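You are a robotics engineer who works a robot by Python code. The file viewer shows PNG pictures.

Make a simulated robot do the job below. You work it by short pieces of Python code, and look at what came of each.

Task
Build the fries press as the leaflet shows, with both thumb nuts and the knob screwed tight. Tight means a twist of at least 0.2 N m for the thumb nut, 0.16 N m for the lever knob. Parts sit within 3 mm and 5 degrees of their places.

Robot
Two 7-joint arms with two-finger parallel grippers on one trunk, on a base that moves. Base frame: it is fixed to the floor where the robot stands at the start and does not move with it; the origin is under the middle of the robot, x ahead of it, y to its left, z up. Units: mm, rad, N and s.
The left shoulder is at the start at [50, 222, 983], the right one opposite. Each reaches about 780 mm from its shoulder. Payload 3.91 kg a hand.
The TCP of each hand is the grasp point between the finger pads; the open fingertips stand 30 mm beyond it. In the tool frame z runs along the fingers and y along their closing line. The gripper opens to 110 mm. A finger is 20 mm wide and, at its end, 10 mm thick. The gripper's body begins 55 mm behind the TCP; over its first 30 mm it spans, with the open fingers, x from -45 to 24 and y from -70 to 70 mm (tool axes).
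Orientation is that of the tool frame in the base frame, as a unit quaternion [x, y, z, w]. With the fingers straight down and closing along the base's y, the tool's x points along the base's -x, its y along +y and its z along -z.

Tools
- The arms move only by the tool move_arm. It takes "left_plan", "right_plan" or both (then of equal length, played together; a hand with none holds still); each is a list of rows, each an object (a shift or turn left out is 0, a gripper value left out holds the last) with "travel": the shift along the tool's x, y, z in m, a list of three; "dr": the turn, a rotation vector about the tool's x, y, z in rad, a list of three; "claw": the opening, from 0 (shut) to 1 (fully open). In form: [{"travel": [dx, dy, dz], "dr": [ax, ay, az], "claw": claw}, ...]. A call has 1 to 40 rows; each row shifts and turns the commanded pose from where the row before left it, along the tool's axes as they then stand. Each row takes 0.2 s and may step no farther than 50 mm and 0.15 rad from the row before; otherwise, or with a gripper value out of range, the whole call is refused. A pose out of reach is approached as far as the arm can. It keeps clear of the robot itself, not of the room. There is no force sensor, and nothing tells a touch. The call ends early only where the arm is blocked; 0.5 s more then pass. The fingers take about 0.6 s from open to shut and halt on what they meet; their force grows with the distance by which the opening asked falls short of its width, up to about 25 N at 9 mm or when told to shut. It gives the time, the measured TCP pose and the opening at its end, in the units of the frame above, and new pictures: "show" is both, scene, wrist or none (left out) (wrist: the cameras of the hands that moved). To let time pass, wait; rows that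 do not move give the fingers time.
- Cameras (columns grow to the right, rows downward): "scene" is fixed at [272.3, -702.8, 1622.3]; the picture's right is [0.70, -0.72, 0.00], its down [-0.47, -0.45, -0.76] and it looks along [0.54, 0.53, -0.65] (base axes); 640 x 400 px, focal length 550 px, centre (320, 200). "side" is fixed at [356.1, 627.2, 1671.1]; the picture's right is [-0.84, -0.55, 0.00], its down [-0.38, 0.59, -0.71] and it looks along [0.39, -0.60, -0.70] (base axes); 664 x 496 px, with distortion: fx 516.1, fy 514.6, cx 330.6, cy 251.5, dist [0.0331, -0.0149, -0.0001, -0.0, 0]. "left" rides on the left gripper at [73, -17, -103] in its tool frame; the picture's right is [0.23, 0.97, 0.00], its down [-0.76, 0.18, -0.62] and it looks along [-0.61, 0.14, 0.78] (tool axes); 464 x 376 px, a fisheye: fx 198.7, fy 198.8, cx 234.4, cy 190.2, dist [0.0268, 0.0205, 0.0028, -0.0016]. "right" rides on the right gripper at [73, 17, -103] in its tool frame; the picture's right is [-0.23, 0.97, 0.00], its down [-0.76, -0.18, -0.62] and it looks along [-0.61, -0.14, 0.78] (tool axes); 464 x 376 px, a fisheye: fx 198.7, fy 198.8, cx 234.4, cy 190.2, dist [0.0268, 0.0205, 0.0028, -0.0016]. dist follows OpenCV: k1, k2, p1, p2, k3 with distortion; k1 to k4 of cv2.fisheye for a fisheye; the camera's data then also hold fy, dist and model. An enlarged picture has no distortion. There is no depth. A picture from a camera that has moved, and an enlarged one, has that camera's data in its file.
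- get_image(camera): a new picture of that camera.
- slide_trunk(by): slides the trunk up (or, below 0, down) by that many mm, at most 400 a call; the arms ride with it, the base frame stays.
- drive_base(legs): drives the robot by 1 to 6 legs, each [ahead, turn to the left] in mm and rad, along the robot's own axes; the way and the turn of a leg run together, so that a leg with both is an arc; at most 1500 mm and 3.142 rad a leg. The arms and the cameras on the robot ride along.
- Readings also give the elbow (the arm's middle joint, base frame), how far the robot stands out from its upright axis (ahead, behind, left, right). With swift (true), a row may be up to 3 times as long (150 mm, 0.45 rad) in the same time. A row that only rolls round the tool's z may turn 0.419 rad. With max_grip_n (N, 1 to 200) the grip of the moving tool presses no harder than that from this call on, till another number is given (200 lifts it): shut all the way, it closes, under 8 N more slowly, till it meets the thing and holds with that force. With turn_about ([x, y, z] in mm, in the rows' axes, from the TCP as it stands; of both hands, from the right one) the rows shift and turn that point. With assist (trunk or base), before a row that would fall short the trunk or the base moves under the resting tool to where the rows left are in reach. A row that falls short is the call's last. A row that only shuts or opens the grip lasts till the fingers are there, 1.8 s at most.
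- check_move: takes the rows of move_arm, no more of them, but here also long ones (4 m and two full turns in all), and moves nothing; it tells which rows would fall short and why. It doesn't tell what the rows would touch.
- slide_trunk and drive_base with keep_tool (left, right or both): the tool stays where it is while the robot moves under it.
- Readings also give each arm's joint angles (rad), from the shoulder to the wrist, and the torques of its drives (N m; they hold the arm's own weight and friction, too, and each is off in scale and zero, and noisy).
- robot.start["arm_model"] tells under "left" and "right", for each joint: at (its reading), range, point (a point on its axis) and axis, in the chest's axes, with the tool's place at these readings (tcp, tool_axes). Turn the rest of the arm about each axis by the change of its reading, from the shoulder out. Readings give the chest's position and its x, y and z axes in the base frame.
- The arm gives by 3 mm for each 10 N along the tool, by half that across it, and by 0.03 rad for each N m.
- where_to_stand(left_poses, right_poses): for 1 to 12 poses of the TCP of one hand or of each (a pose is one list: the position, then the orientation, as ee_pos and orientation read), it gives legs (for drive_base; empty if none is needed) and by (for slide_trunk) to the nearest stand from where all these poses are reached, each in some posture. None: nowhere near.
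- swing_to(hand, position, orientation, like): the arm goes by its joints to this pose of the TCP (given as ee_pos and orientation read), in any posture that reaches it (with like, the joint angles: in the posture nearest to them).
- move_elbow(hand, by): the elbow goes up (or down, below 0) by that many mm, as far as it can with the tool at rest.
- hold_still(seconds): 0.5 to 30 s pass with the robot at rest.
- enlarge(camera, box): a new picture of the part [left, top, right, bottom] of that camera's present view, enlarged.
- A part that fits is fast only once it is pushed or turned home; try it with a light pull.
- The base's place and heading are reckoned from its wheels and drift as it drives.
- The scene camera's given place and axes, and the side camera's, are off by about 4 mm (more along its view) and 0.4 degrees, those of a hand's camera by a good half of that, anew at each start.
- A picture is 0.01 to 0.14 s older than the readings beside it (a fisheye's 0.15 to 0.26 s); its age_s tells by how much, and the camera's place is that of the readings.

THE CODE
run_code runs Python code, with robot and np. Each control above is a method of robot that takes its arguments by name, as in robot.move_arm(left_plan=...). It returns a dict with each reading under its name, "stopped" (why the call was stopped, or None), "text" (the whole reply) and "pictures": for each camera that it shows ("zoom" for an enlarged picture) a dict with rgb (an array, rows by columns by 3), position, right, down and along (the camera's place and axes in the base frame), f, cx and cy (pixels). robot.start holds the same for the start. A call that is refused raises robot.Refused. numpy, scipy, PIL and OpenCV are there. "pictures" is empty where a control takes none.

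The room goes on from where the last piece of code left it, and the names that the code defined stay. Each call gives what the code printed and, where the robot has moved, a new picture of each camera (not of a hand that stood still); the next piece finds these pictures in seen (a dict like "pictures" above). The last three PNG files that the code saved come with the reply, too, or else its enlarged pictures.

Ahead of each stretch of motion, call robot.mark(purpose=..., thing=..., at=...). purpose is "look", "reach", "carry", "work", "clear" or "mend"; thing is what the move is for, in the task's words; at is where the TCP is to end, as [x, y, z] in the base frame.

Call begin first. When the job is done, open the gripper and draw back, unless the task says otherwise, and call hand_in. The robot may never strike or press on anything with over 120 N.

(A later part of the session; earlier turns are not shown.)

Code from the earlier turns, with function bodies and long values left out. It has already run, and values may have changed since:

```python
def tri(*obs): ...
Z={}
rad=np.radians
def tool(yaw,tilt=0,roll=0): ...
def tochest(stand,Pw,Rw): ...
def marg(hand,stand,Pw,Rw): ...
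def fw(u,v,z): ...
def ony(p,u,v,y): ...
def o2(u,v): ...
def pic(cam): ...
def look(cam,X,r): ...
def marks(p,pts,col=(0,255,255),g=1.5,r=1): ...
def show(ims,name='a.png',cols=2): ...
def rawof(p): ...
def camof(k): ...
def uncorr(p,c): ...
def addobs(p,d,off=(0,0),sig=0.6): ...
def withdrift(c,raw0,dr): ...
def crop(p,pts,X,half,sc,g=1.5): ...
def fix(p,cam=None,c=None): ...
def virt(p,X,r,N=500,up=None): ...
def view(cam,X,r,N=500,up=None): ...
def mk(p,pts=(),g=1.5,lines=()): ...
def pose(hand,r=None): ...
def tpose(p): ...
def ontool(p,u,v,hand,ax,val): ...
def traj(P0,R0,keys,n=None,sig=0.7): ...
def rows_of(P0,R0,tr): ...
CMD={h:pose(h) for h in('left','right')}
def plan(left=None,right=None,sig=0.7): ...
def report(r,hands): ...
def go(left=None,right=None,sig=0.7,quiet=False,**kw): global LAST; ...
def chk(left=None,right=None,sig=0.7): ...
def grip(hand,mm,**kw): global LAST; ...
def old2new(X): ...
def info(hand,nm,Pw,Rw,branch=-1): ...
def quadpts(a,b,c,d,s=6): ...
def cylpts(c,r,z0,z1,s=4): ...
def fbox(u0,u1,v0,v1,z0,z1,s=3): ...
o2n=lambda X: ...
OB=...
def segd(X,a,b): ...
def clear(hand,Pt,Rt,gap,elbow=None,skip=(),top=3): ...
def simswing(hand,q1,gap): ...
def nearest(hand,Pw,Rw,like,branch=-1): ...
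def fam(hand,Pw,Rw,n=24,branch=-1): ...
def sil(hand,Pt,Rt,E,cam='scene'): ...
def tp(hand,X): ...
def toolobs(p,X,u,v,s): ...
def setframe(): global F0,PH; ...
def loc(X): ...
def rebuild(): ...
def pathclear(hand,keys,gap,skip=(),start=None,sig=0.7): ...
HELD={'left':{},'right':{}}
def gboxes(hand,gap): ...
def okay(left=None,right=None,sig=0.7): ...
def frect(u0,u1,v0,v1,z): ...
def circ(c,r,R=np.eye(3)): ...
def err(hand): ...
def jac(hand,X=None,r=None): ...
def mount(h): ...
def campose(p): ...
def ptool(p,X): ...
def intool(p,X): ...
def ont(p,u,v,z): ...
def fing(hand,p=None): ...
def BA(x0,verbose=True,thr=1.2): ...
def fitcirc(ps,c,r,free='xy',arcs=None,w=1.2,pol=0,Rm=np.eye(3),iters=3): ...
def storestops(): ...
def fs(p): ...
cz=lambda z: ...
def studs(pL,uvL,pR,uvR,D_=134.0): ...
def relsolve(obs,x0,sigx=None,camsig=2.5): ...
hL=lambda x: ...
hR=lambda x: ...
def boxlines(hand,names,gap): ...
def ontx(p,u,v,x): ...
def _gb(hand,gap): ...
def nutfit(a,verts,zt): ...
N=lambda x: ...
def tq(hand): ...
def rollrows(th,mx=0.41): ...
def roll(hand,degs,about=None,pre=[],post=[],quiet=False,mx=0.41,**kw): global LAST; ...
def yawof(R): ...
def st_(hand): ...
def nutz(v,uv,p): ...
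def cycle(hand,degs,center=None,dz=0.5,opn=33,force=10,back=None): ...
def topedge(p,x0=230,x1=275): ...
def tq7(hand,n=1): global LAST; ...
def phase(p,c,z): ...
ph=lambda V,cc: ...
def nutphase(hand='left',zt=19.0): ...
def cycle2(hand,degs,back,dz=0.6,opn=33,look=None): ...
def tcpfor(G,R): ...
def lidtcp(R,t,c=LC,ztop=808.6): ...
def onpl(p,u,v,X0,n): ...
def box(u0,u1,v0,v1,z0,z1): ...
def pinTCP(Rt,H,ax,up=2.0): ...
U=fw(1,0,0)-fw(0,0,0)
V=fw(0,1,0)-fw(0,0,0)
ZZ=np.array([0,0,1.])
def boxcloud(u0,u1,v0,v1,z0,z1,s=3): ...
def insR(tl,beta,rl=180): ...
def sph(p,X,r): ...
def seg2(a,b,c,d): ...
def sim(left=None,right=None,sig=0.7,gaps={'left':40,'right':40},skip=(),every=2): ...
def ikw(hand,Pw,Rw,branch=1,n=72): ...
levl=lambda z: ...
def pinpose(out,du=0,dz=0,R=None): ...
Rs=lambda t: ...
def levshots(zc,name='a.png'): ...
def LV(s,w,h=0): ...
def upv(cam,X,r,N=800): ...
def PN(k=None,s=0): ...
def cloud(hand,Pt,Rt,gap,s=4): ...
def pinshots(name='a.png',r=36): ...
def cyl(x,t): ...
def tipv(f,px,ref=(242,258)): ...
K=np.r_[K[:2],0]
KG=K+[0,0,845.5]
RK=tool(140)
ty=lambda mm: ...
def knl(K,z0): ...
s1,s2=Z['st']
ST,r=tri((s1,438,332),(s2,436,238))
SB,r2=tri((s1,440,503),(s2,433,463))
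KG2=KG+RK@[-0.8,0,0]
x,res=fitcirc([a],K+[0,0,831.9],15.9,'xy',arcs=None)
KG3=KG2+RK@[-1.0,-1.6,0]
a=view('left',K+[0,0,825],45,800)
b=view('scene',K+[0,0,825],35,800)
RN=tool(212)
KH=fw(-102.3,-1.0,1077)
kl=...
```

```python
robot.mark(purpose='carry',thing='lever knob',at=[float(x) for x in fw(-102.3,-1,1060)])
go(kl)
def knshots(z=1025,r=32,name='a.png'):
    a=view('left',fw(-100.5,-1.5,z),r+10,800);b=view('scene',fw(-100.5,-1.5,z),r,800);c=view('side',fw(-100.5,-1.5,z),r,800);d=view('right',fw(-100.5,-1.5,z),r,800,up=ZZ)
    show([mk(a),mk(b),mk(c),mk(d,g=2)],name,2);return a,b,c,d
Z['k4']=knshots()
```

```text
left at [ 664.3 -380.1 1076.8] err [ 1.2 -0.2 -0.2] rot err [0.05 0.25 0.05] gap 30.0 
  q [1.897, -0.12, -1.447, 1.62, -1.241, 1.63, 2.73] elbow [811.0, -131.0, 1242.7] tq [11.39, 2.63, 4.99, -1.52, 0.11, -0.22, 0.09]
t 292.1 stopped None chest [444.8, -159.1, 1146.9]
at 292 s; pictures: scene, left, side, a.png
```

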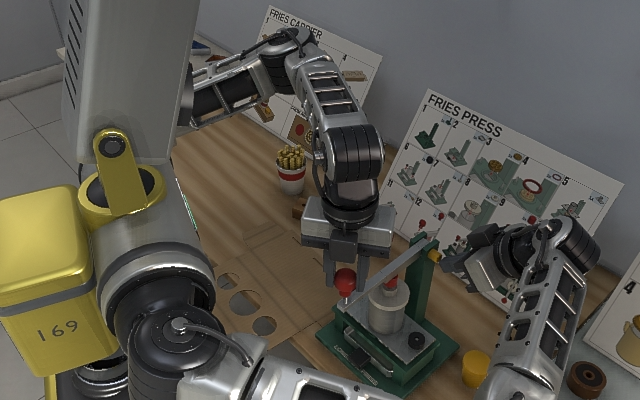

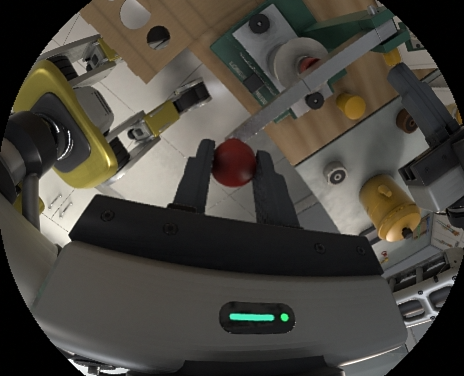

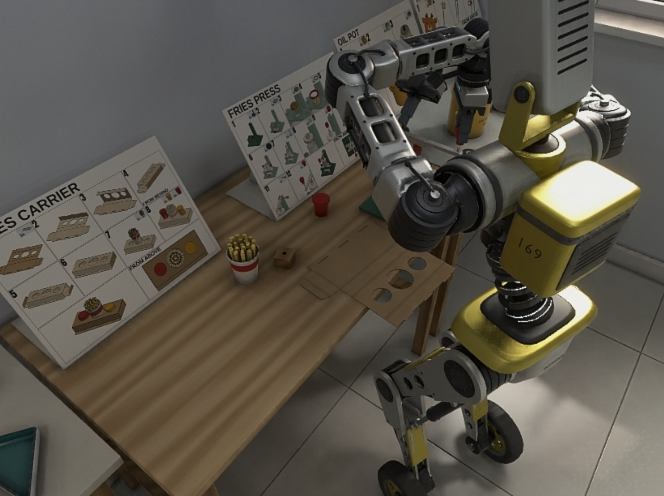

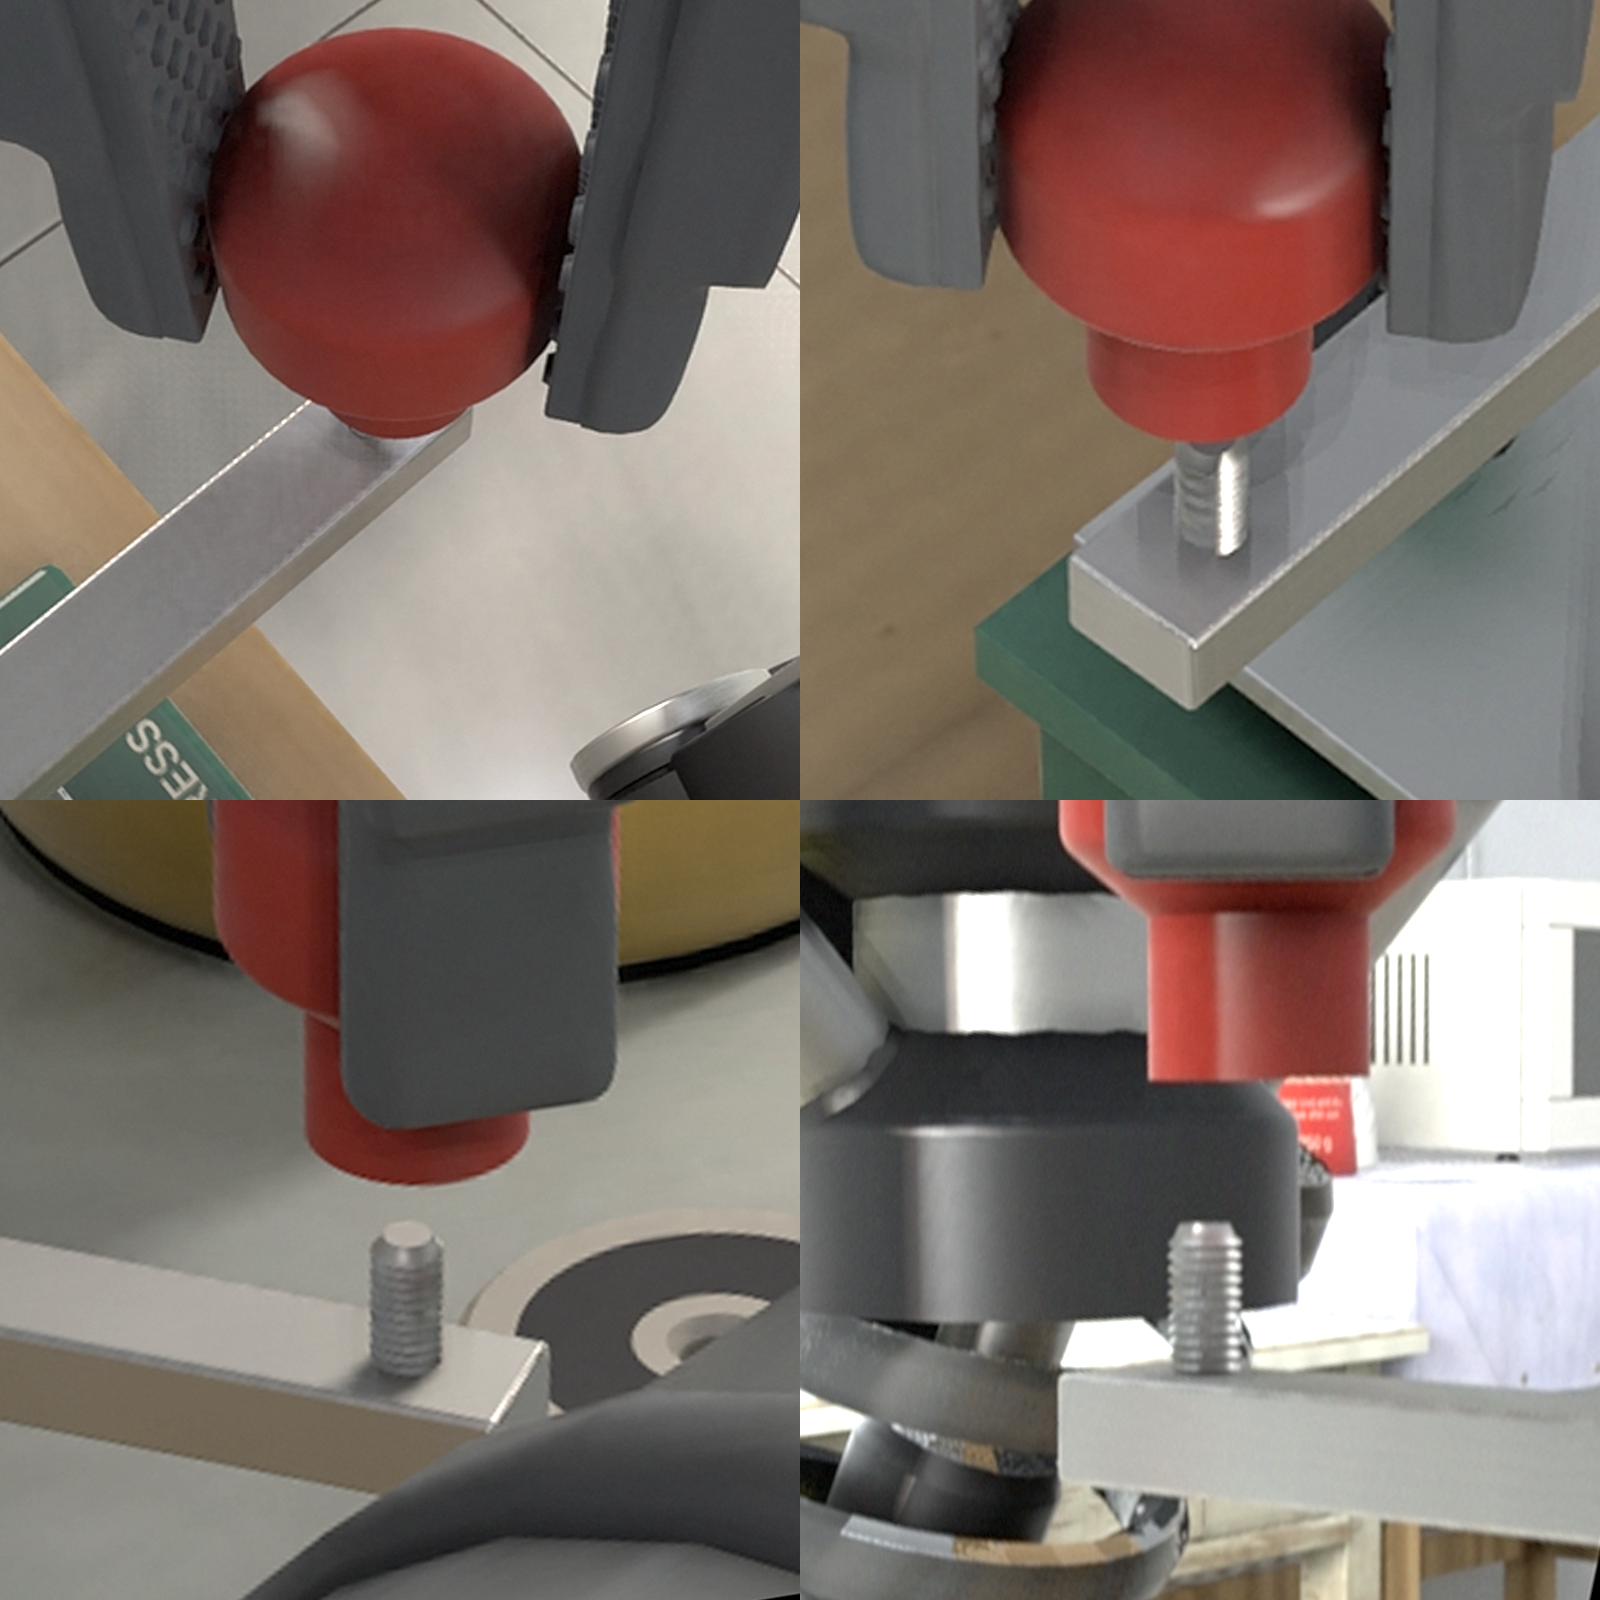

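```python
LAST=robot.hold_still(seconds=0.5);st_('left')
Z['k4']=knshots()
```

```text
t292.6 loc [-101.1   -0.7 1076.8] err [ 1.2  0.2 -0.2] yaw -148.0 lag 0.0 gap 30.0 q7 2.73 tq [11.74  2.83  4.89 -1.78  0.09 -0.09  0.06]
at 293 s; pictures: scene, side, a.png
```

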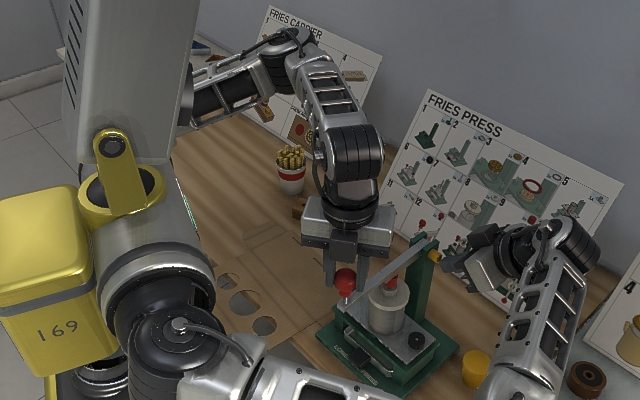

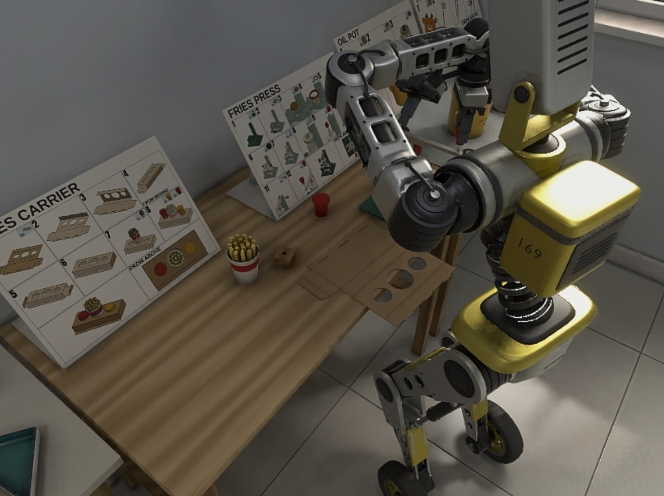

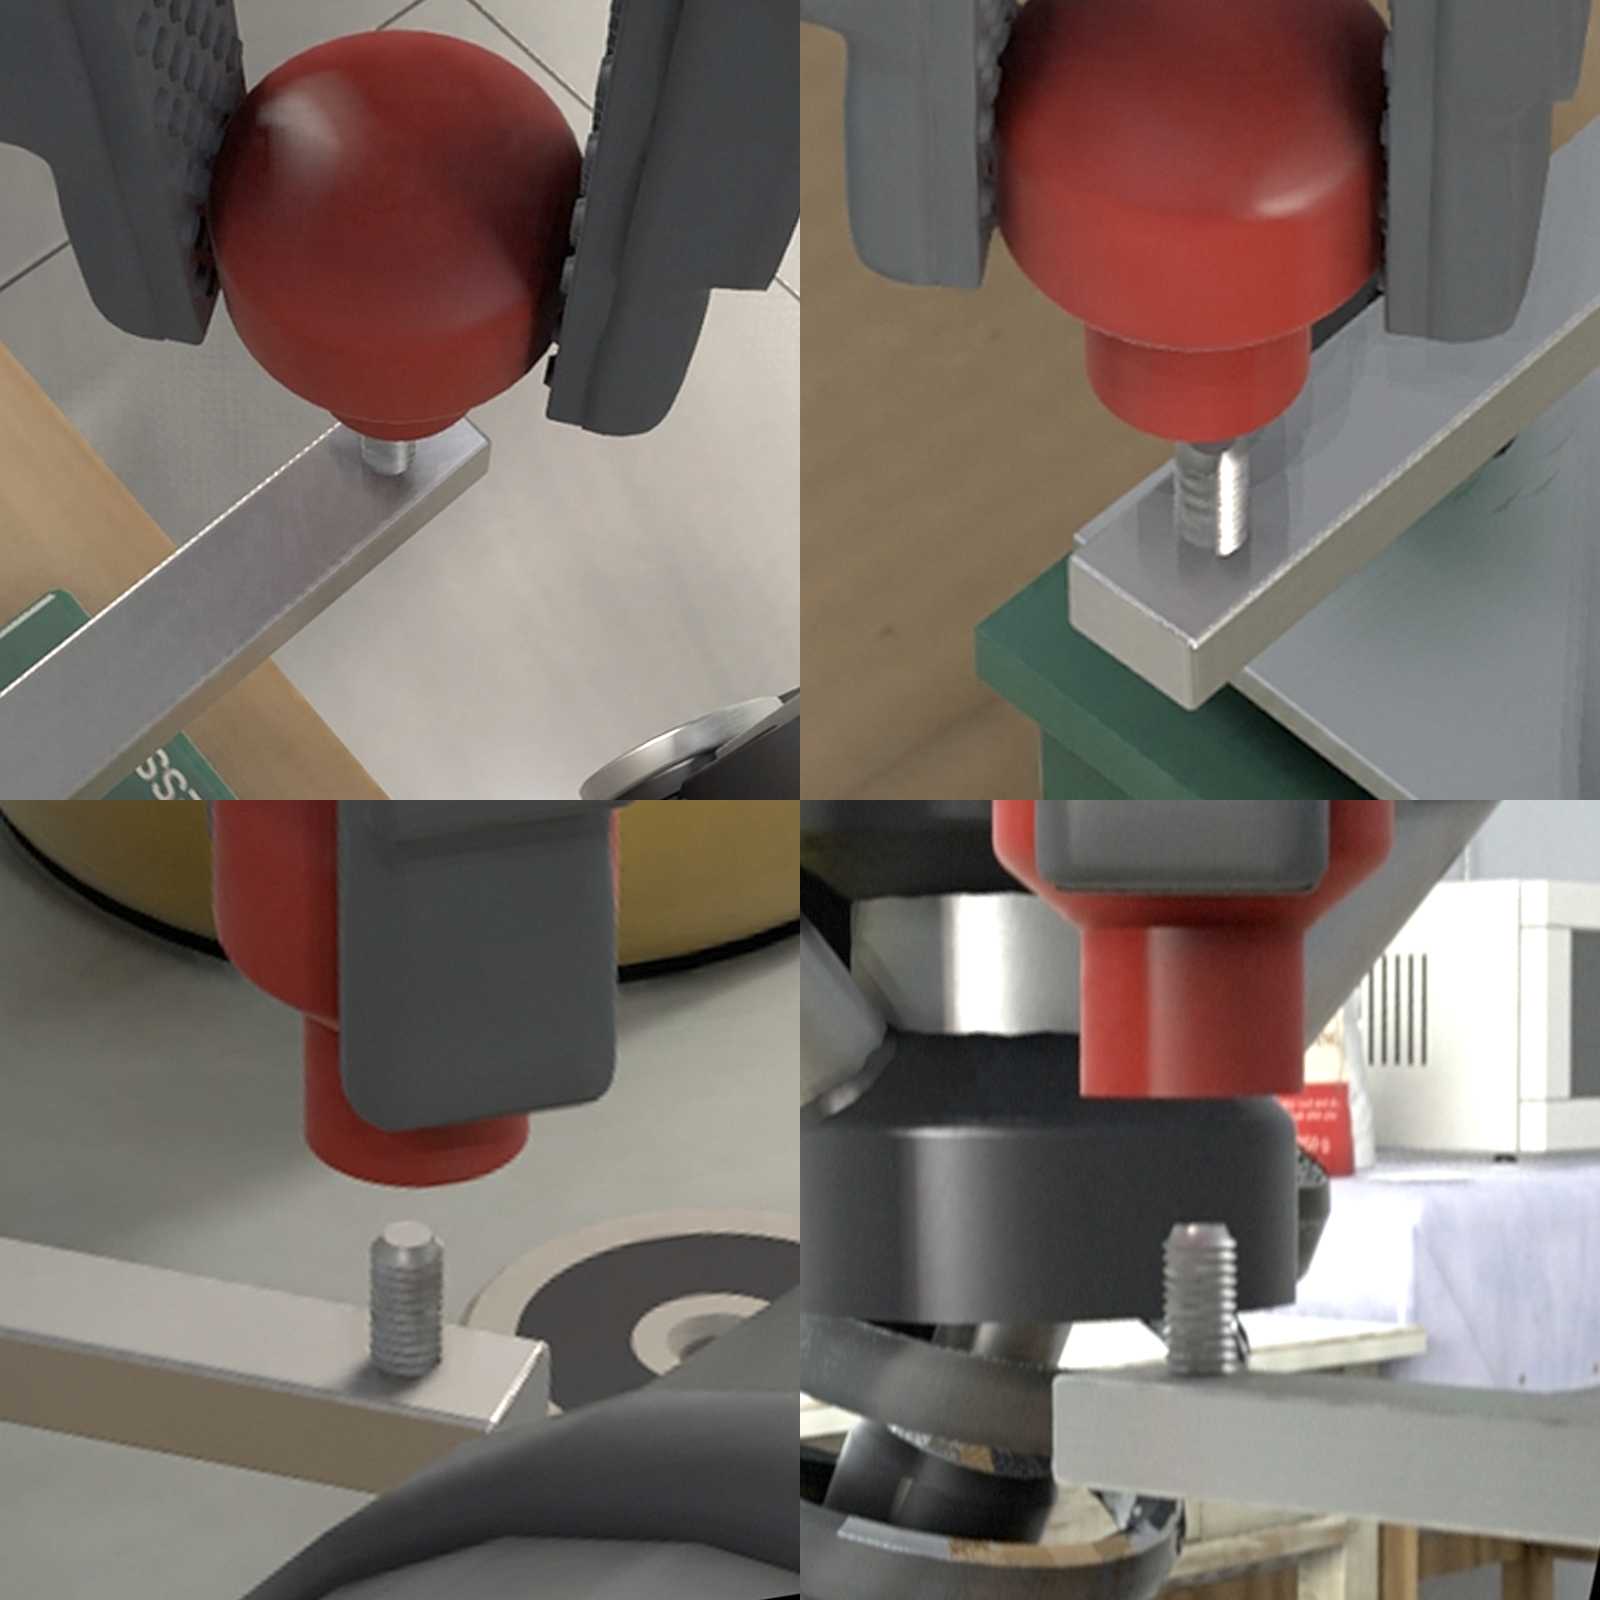

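```python
KA=CMD['left'][0]+U*1.15-V*0.35
go([(KA-ZZ*4,RN,4),(KA-ZZ*14,RN,3.5)],sig=0.5,quiet=True);st_('left')
Z['k5']=knshots(1020,28)
```

```text
t294.2 loc [-100.9   -0.7 1062.6] err [ 0.3  0.7 -0.4] yaw -148.0 lag 0.0 gap 30.0 q7 2.733 tq [11.57  2.15  4.7  -1.14  0.02 -0.21  0.03]
at 294 s; pictures: scene, left, side, a.png
```

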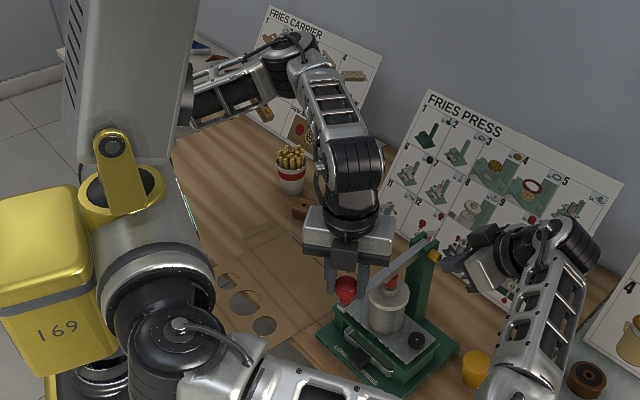

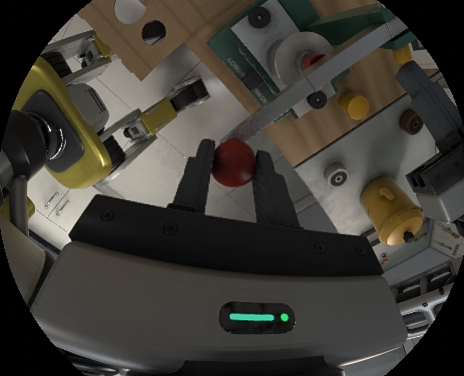

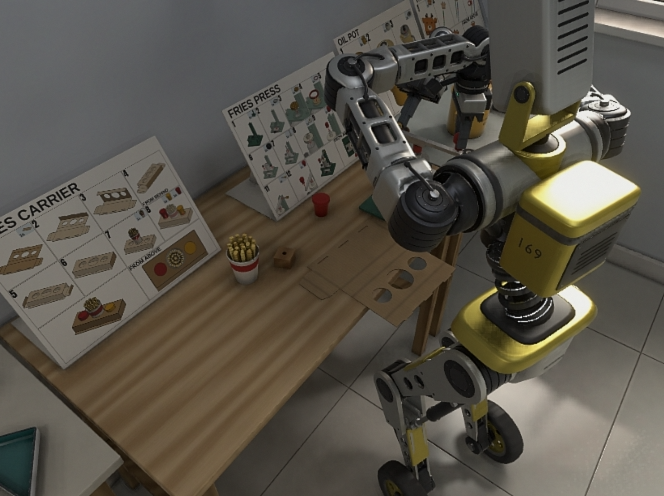

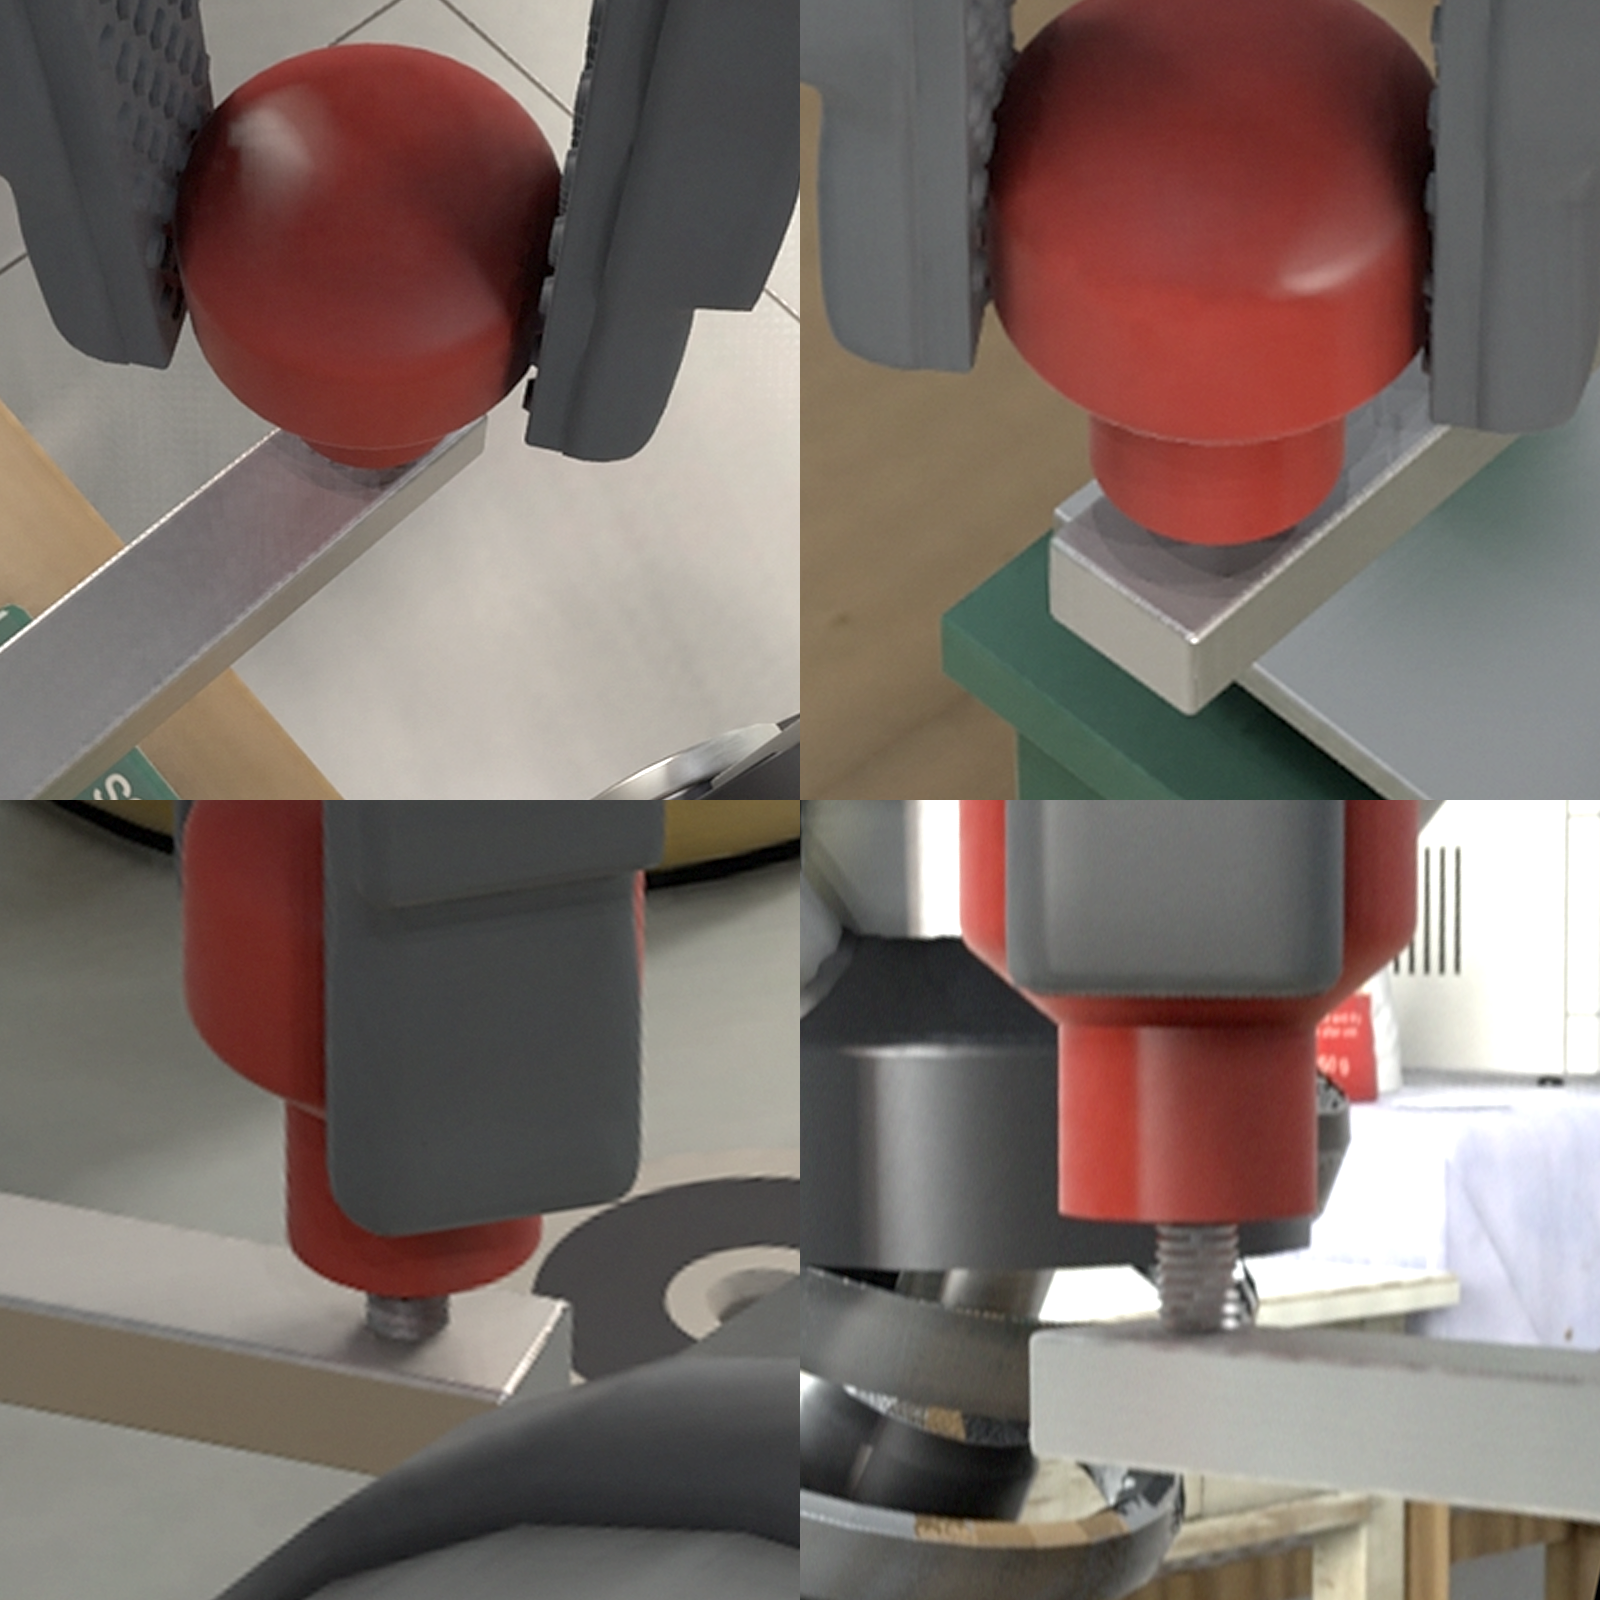

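```python
KB=CMD['left'][0]+V*2.6+U*0.3
go([(KB-ZZ*5,RN,2)],sig=0.5,quiet=True);LAST=robot.hold_still(seconds=0.5);st_('left')
Z['k6']=knshots(1020,28)
```

```text
t295.9 loc [-100.2    0.6 1058.9] err [ 0.6 -0.7  0.9] yaw -148.1 lag -0.1 gap 30.0 q7 2.738 tq [11.19  1.87  3.94 -1.23  0.07 -0.01  0.06]
at 296 s; pictures: scene, left, side, a.png
```

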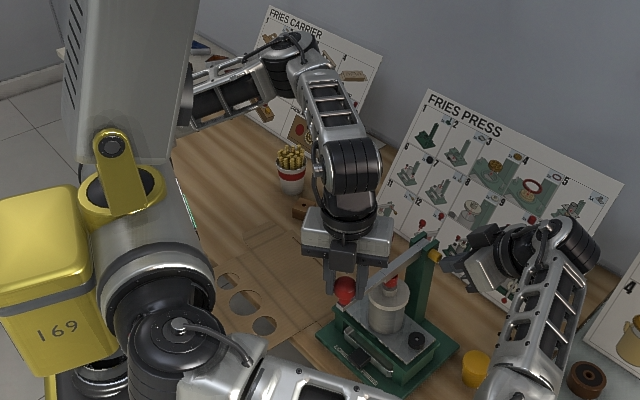

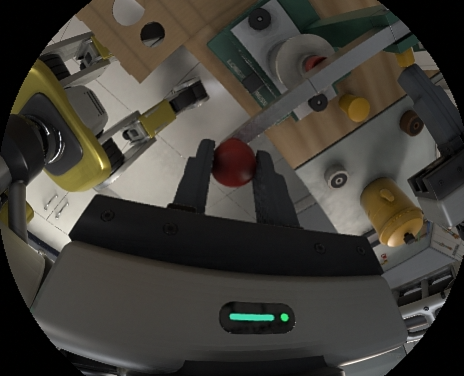

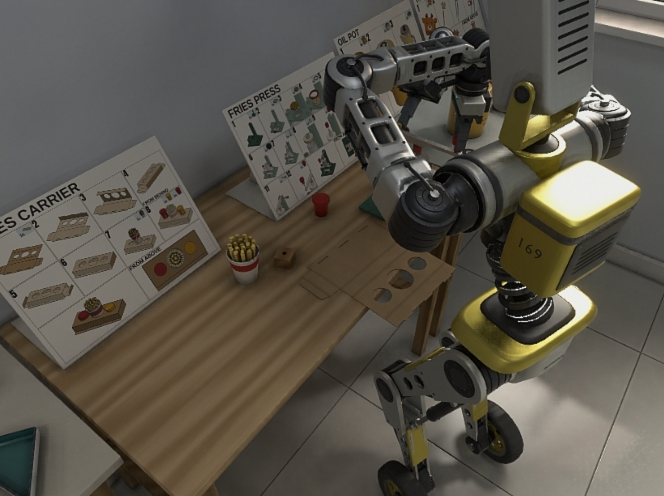

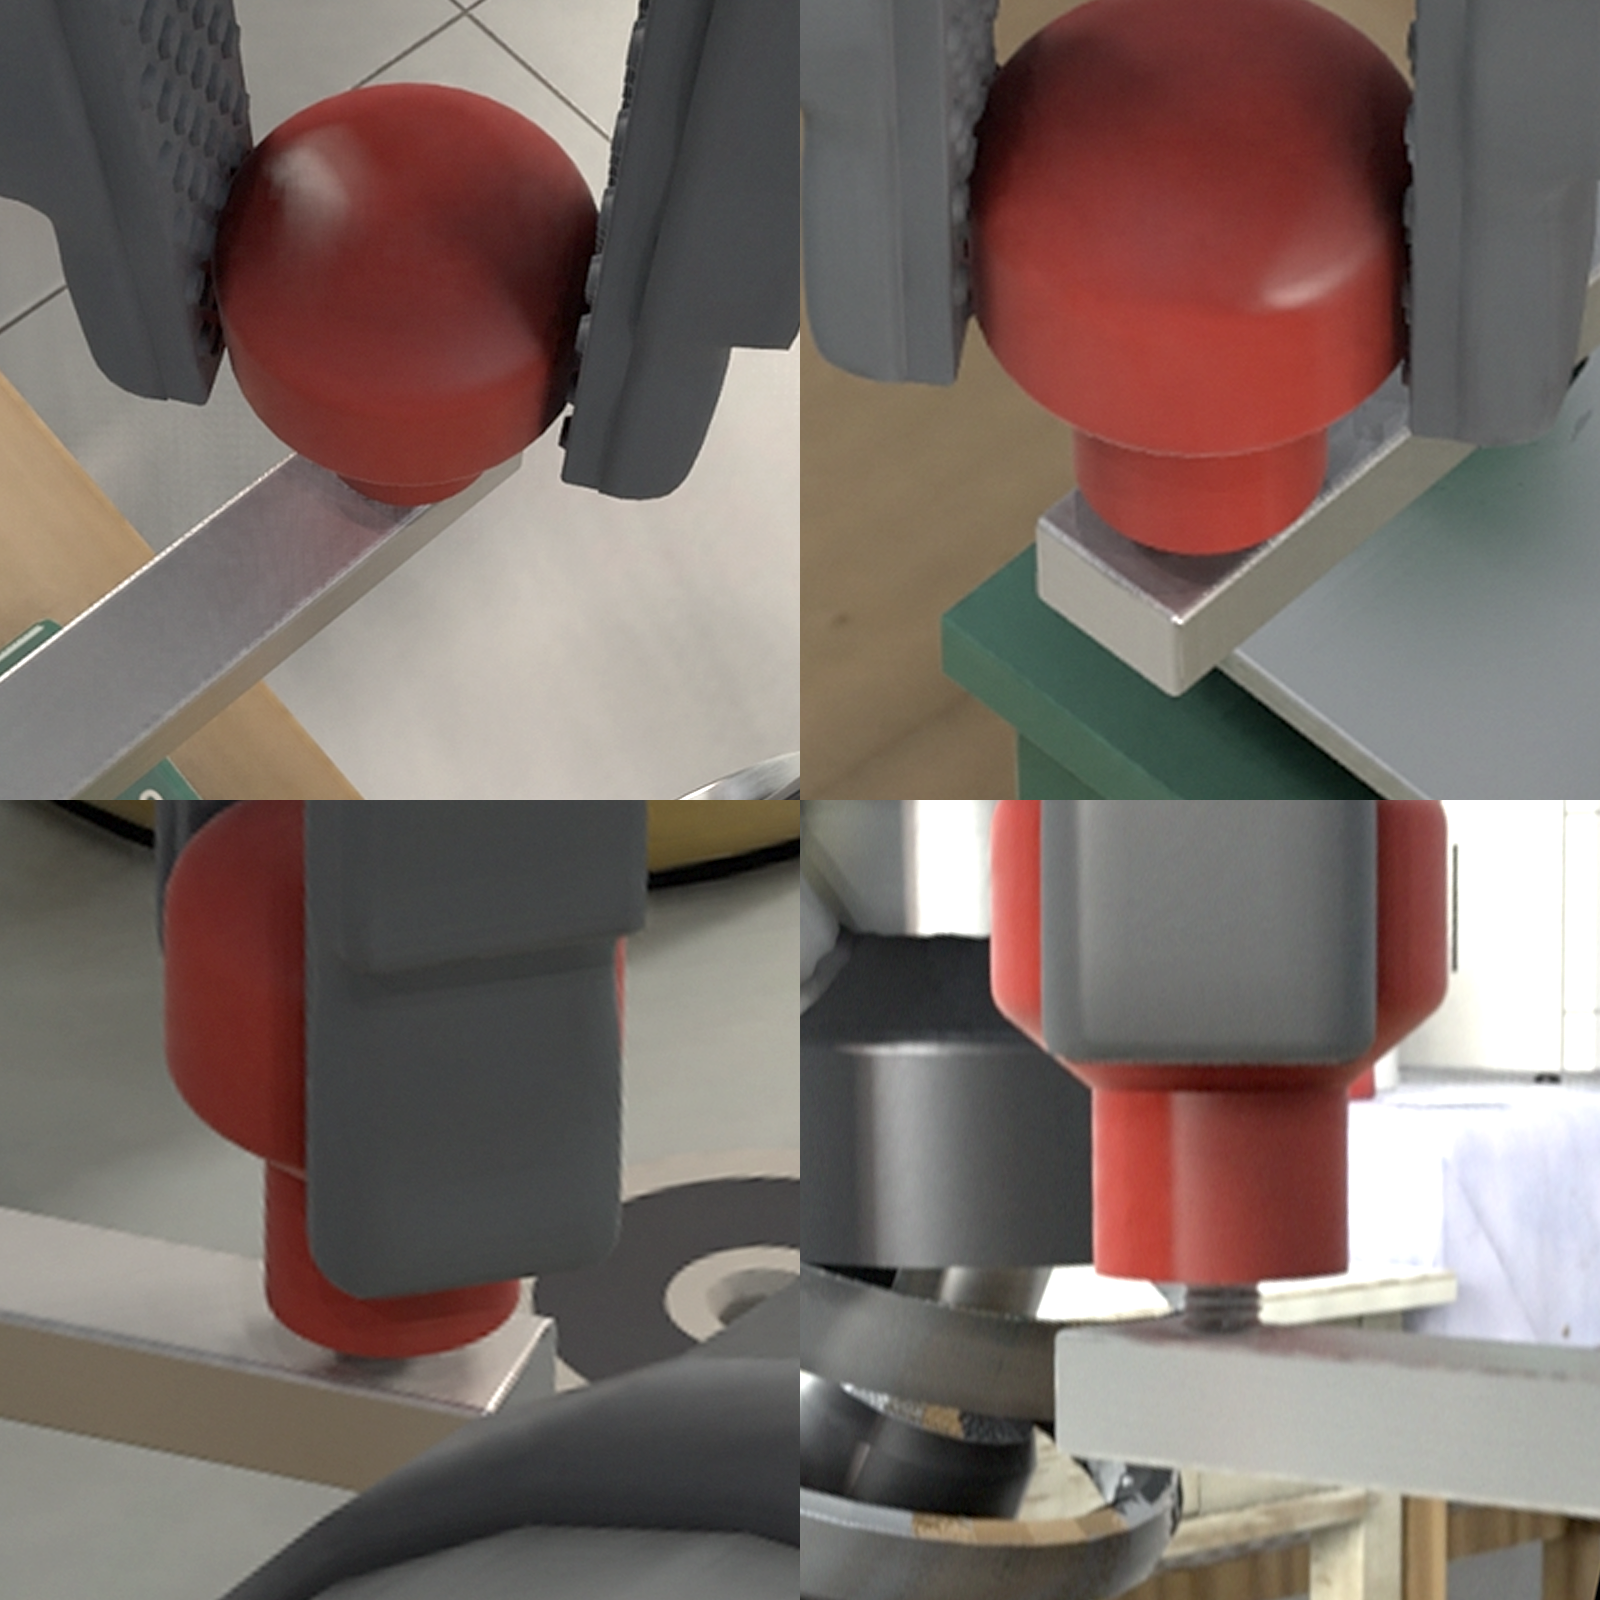

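```python
go([(CMD['left'][0]-ZZ*1.5,RN,1.5)],sig=0.3,quiet=True);LAST=robot.hold_still(seconds=0.5);st_('left')
def kgap(name='a.png',extra=[]):
    d=view('right',fw(-100.5,-1,1014),18,700,up=ZZ);b=view('scene',fw(-100.5,-1,1020),28,700);c=view('side',fw(-100.5,-1,1020),28,700);e=view('side',fw(70,0,1003),32,700)
    show([mk(d,g=2),mk(b),mk(c),mk(e)]+extra,name,2);return d,b,c,e
Z['k7']=kgap()
```

```text
t297.1 loc [-101.8    0.2 1056.9] err [-1.  -1.   0.4] yaw -148.2 lag -0.2 gap 30.0 q7 2.738 tq [10.81  2.6   3.02 -2.2  -0.34  0.14  0.16]
at 297 s; pictures: scene, side, a.png
```

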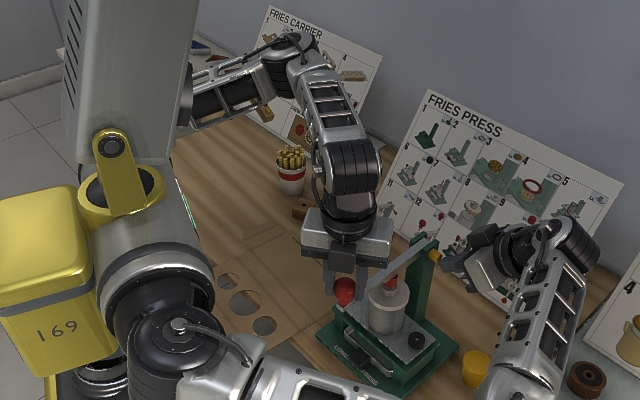

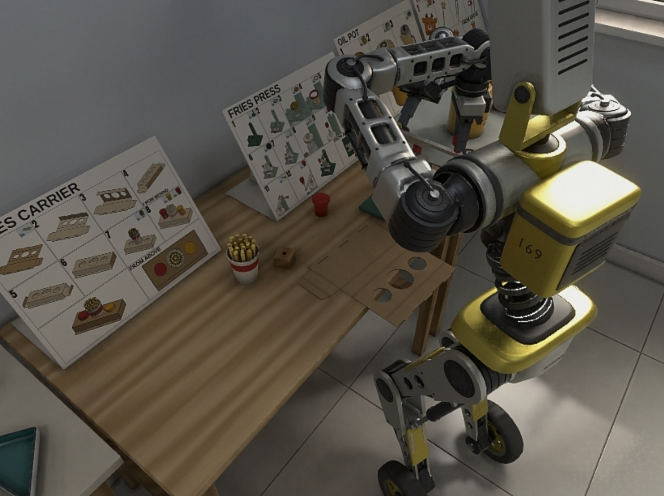

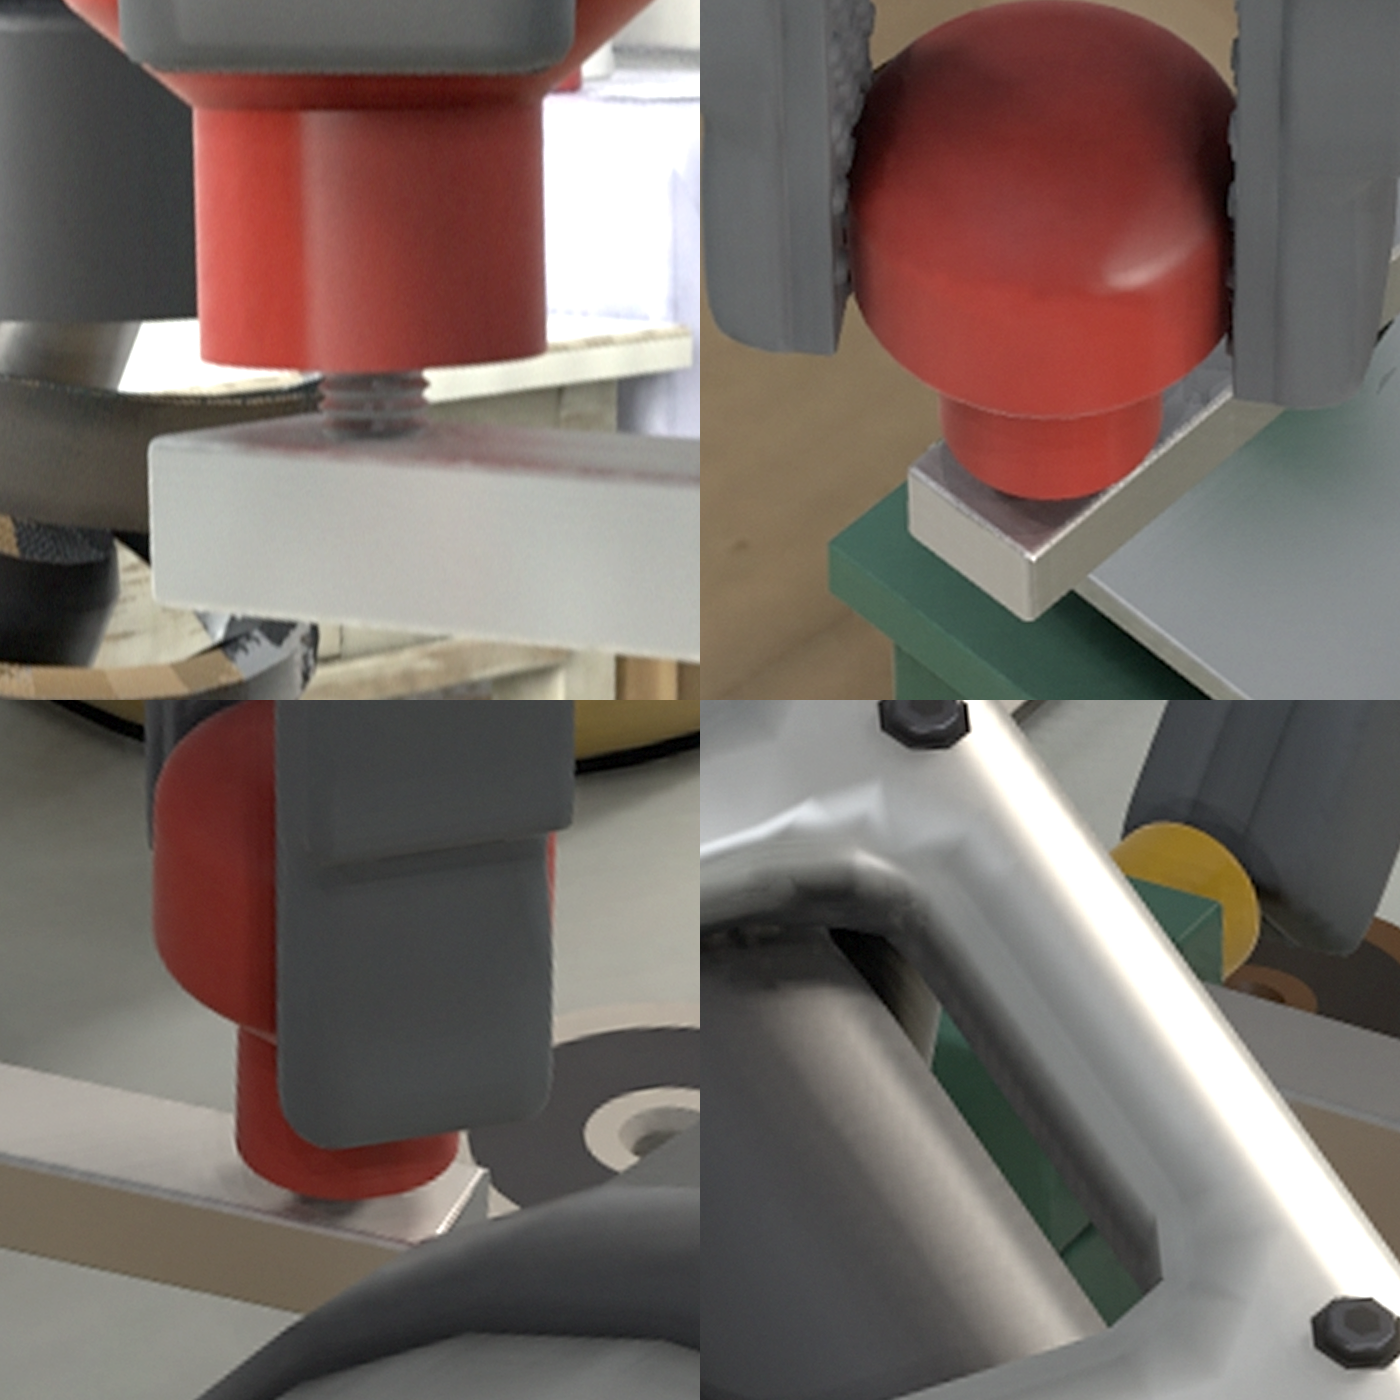

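```python
robot.mark(purpose='work',thing='lever knob',at=[float(x) for x in CMD['left'][0]])
rows=rollrows(rad(300));print(robot.check_move(left_plan=rows)['text'][:200])
roll('left',300,about=[-0.5,0,0])
Z['k8']=kgap()
```

```text
every row is in reach
t300.2 loc [-102.1    0.4 1056.9] err [-0.9 -1.   0.4] yaw -87.9 lag 0.1 gap 30.0 q7 -2.452 tq [10.29  1.49  4.23 -0.98 -0.08 -0.38  0.01]
at 300 s; pictures: scene, left, side, a.png
```

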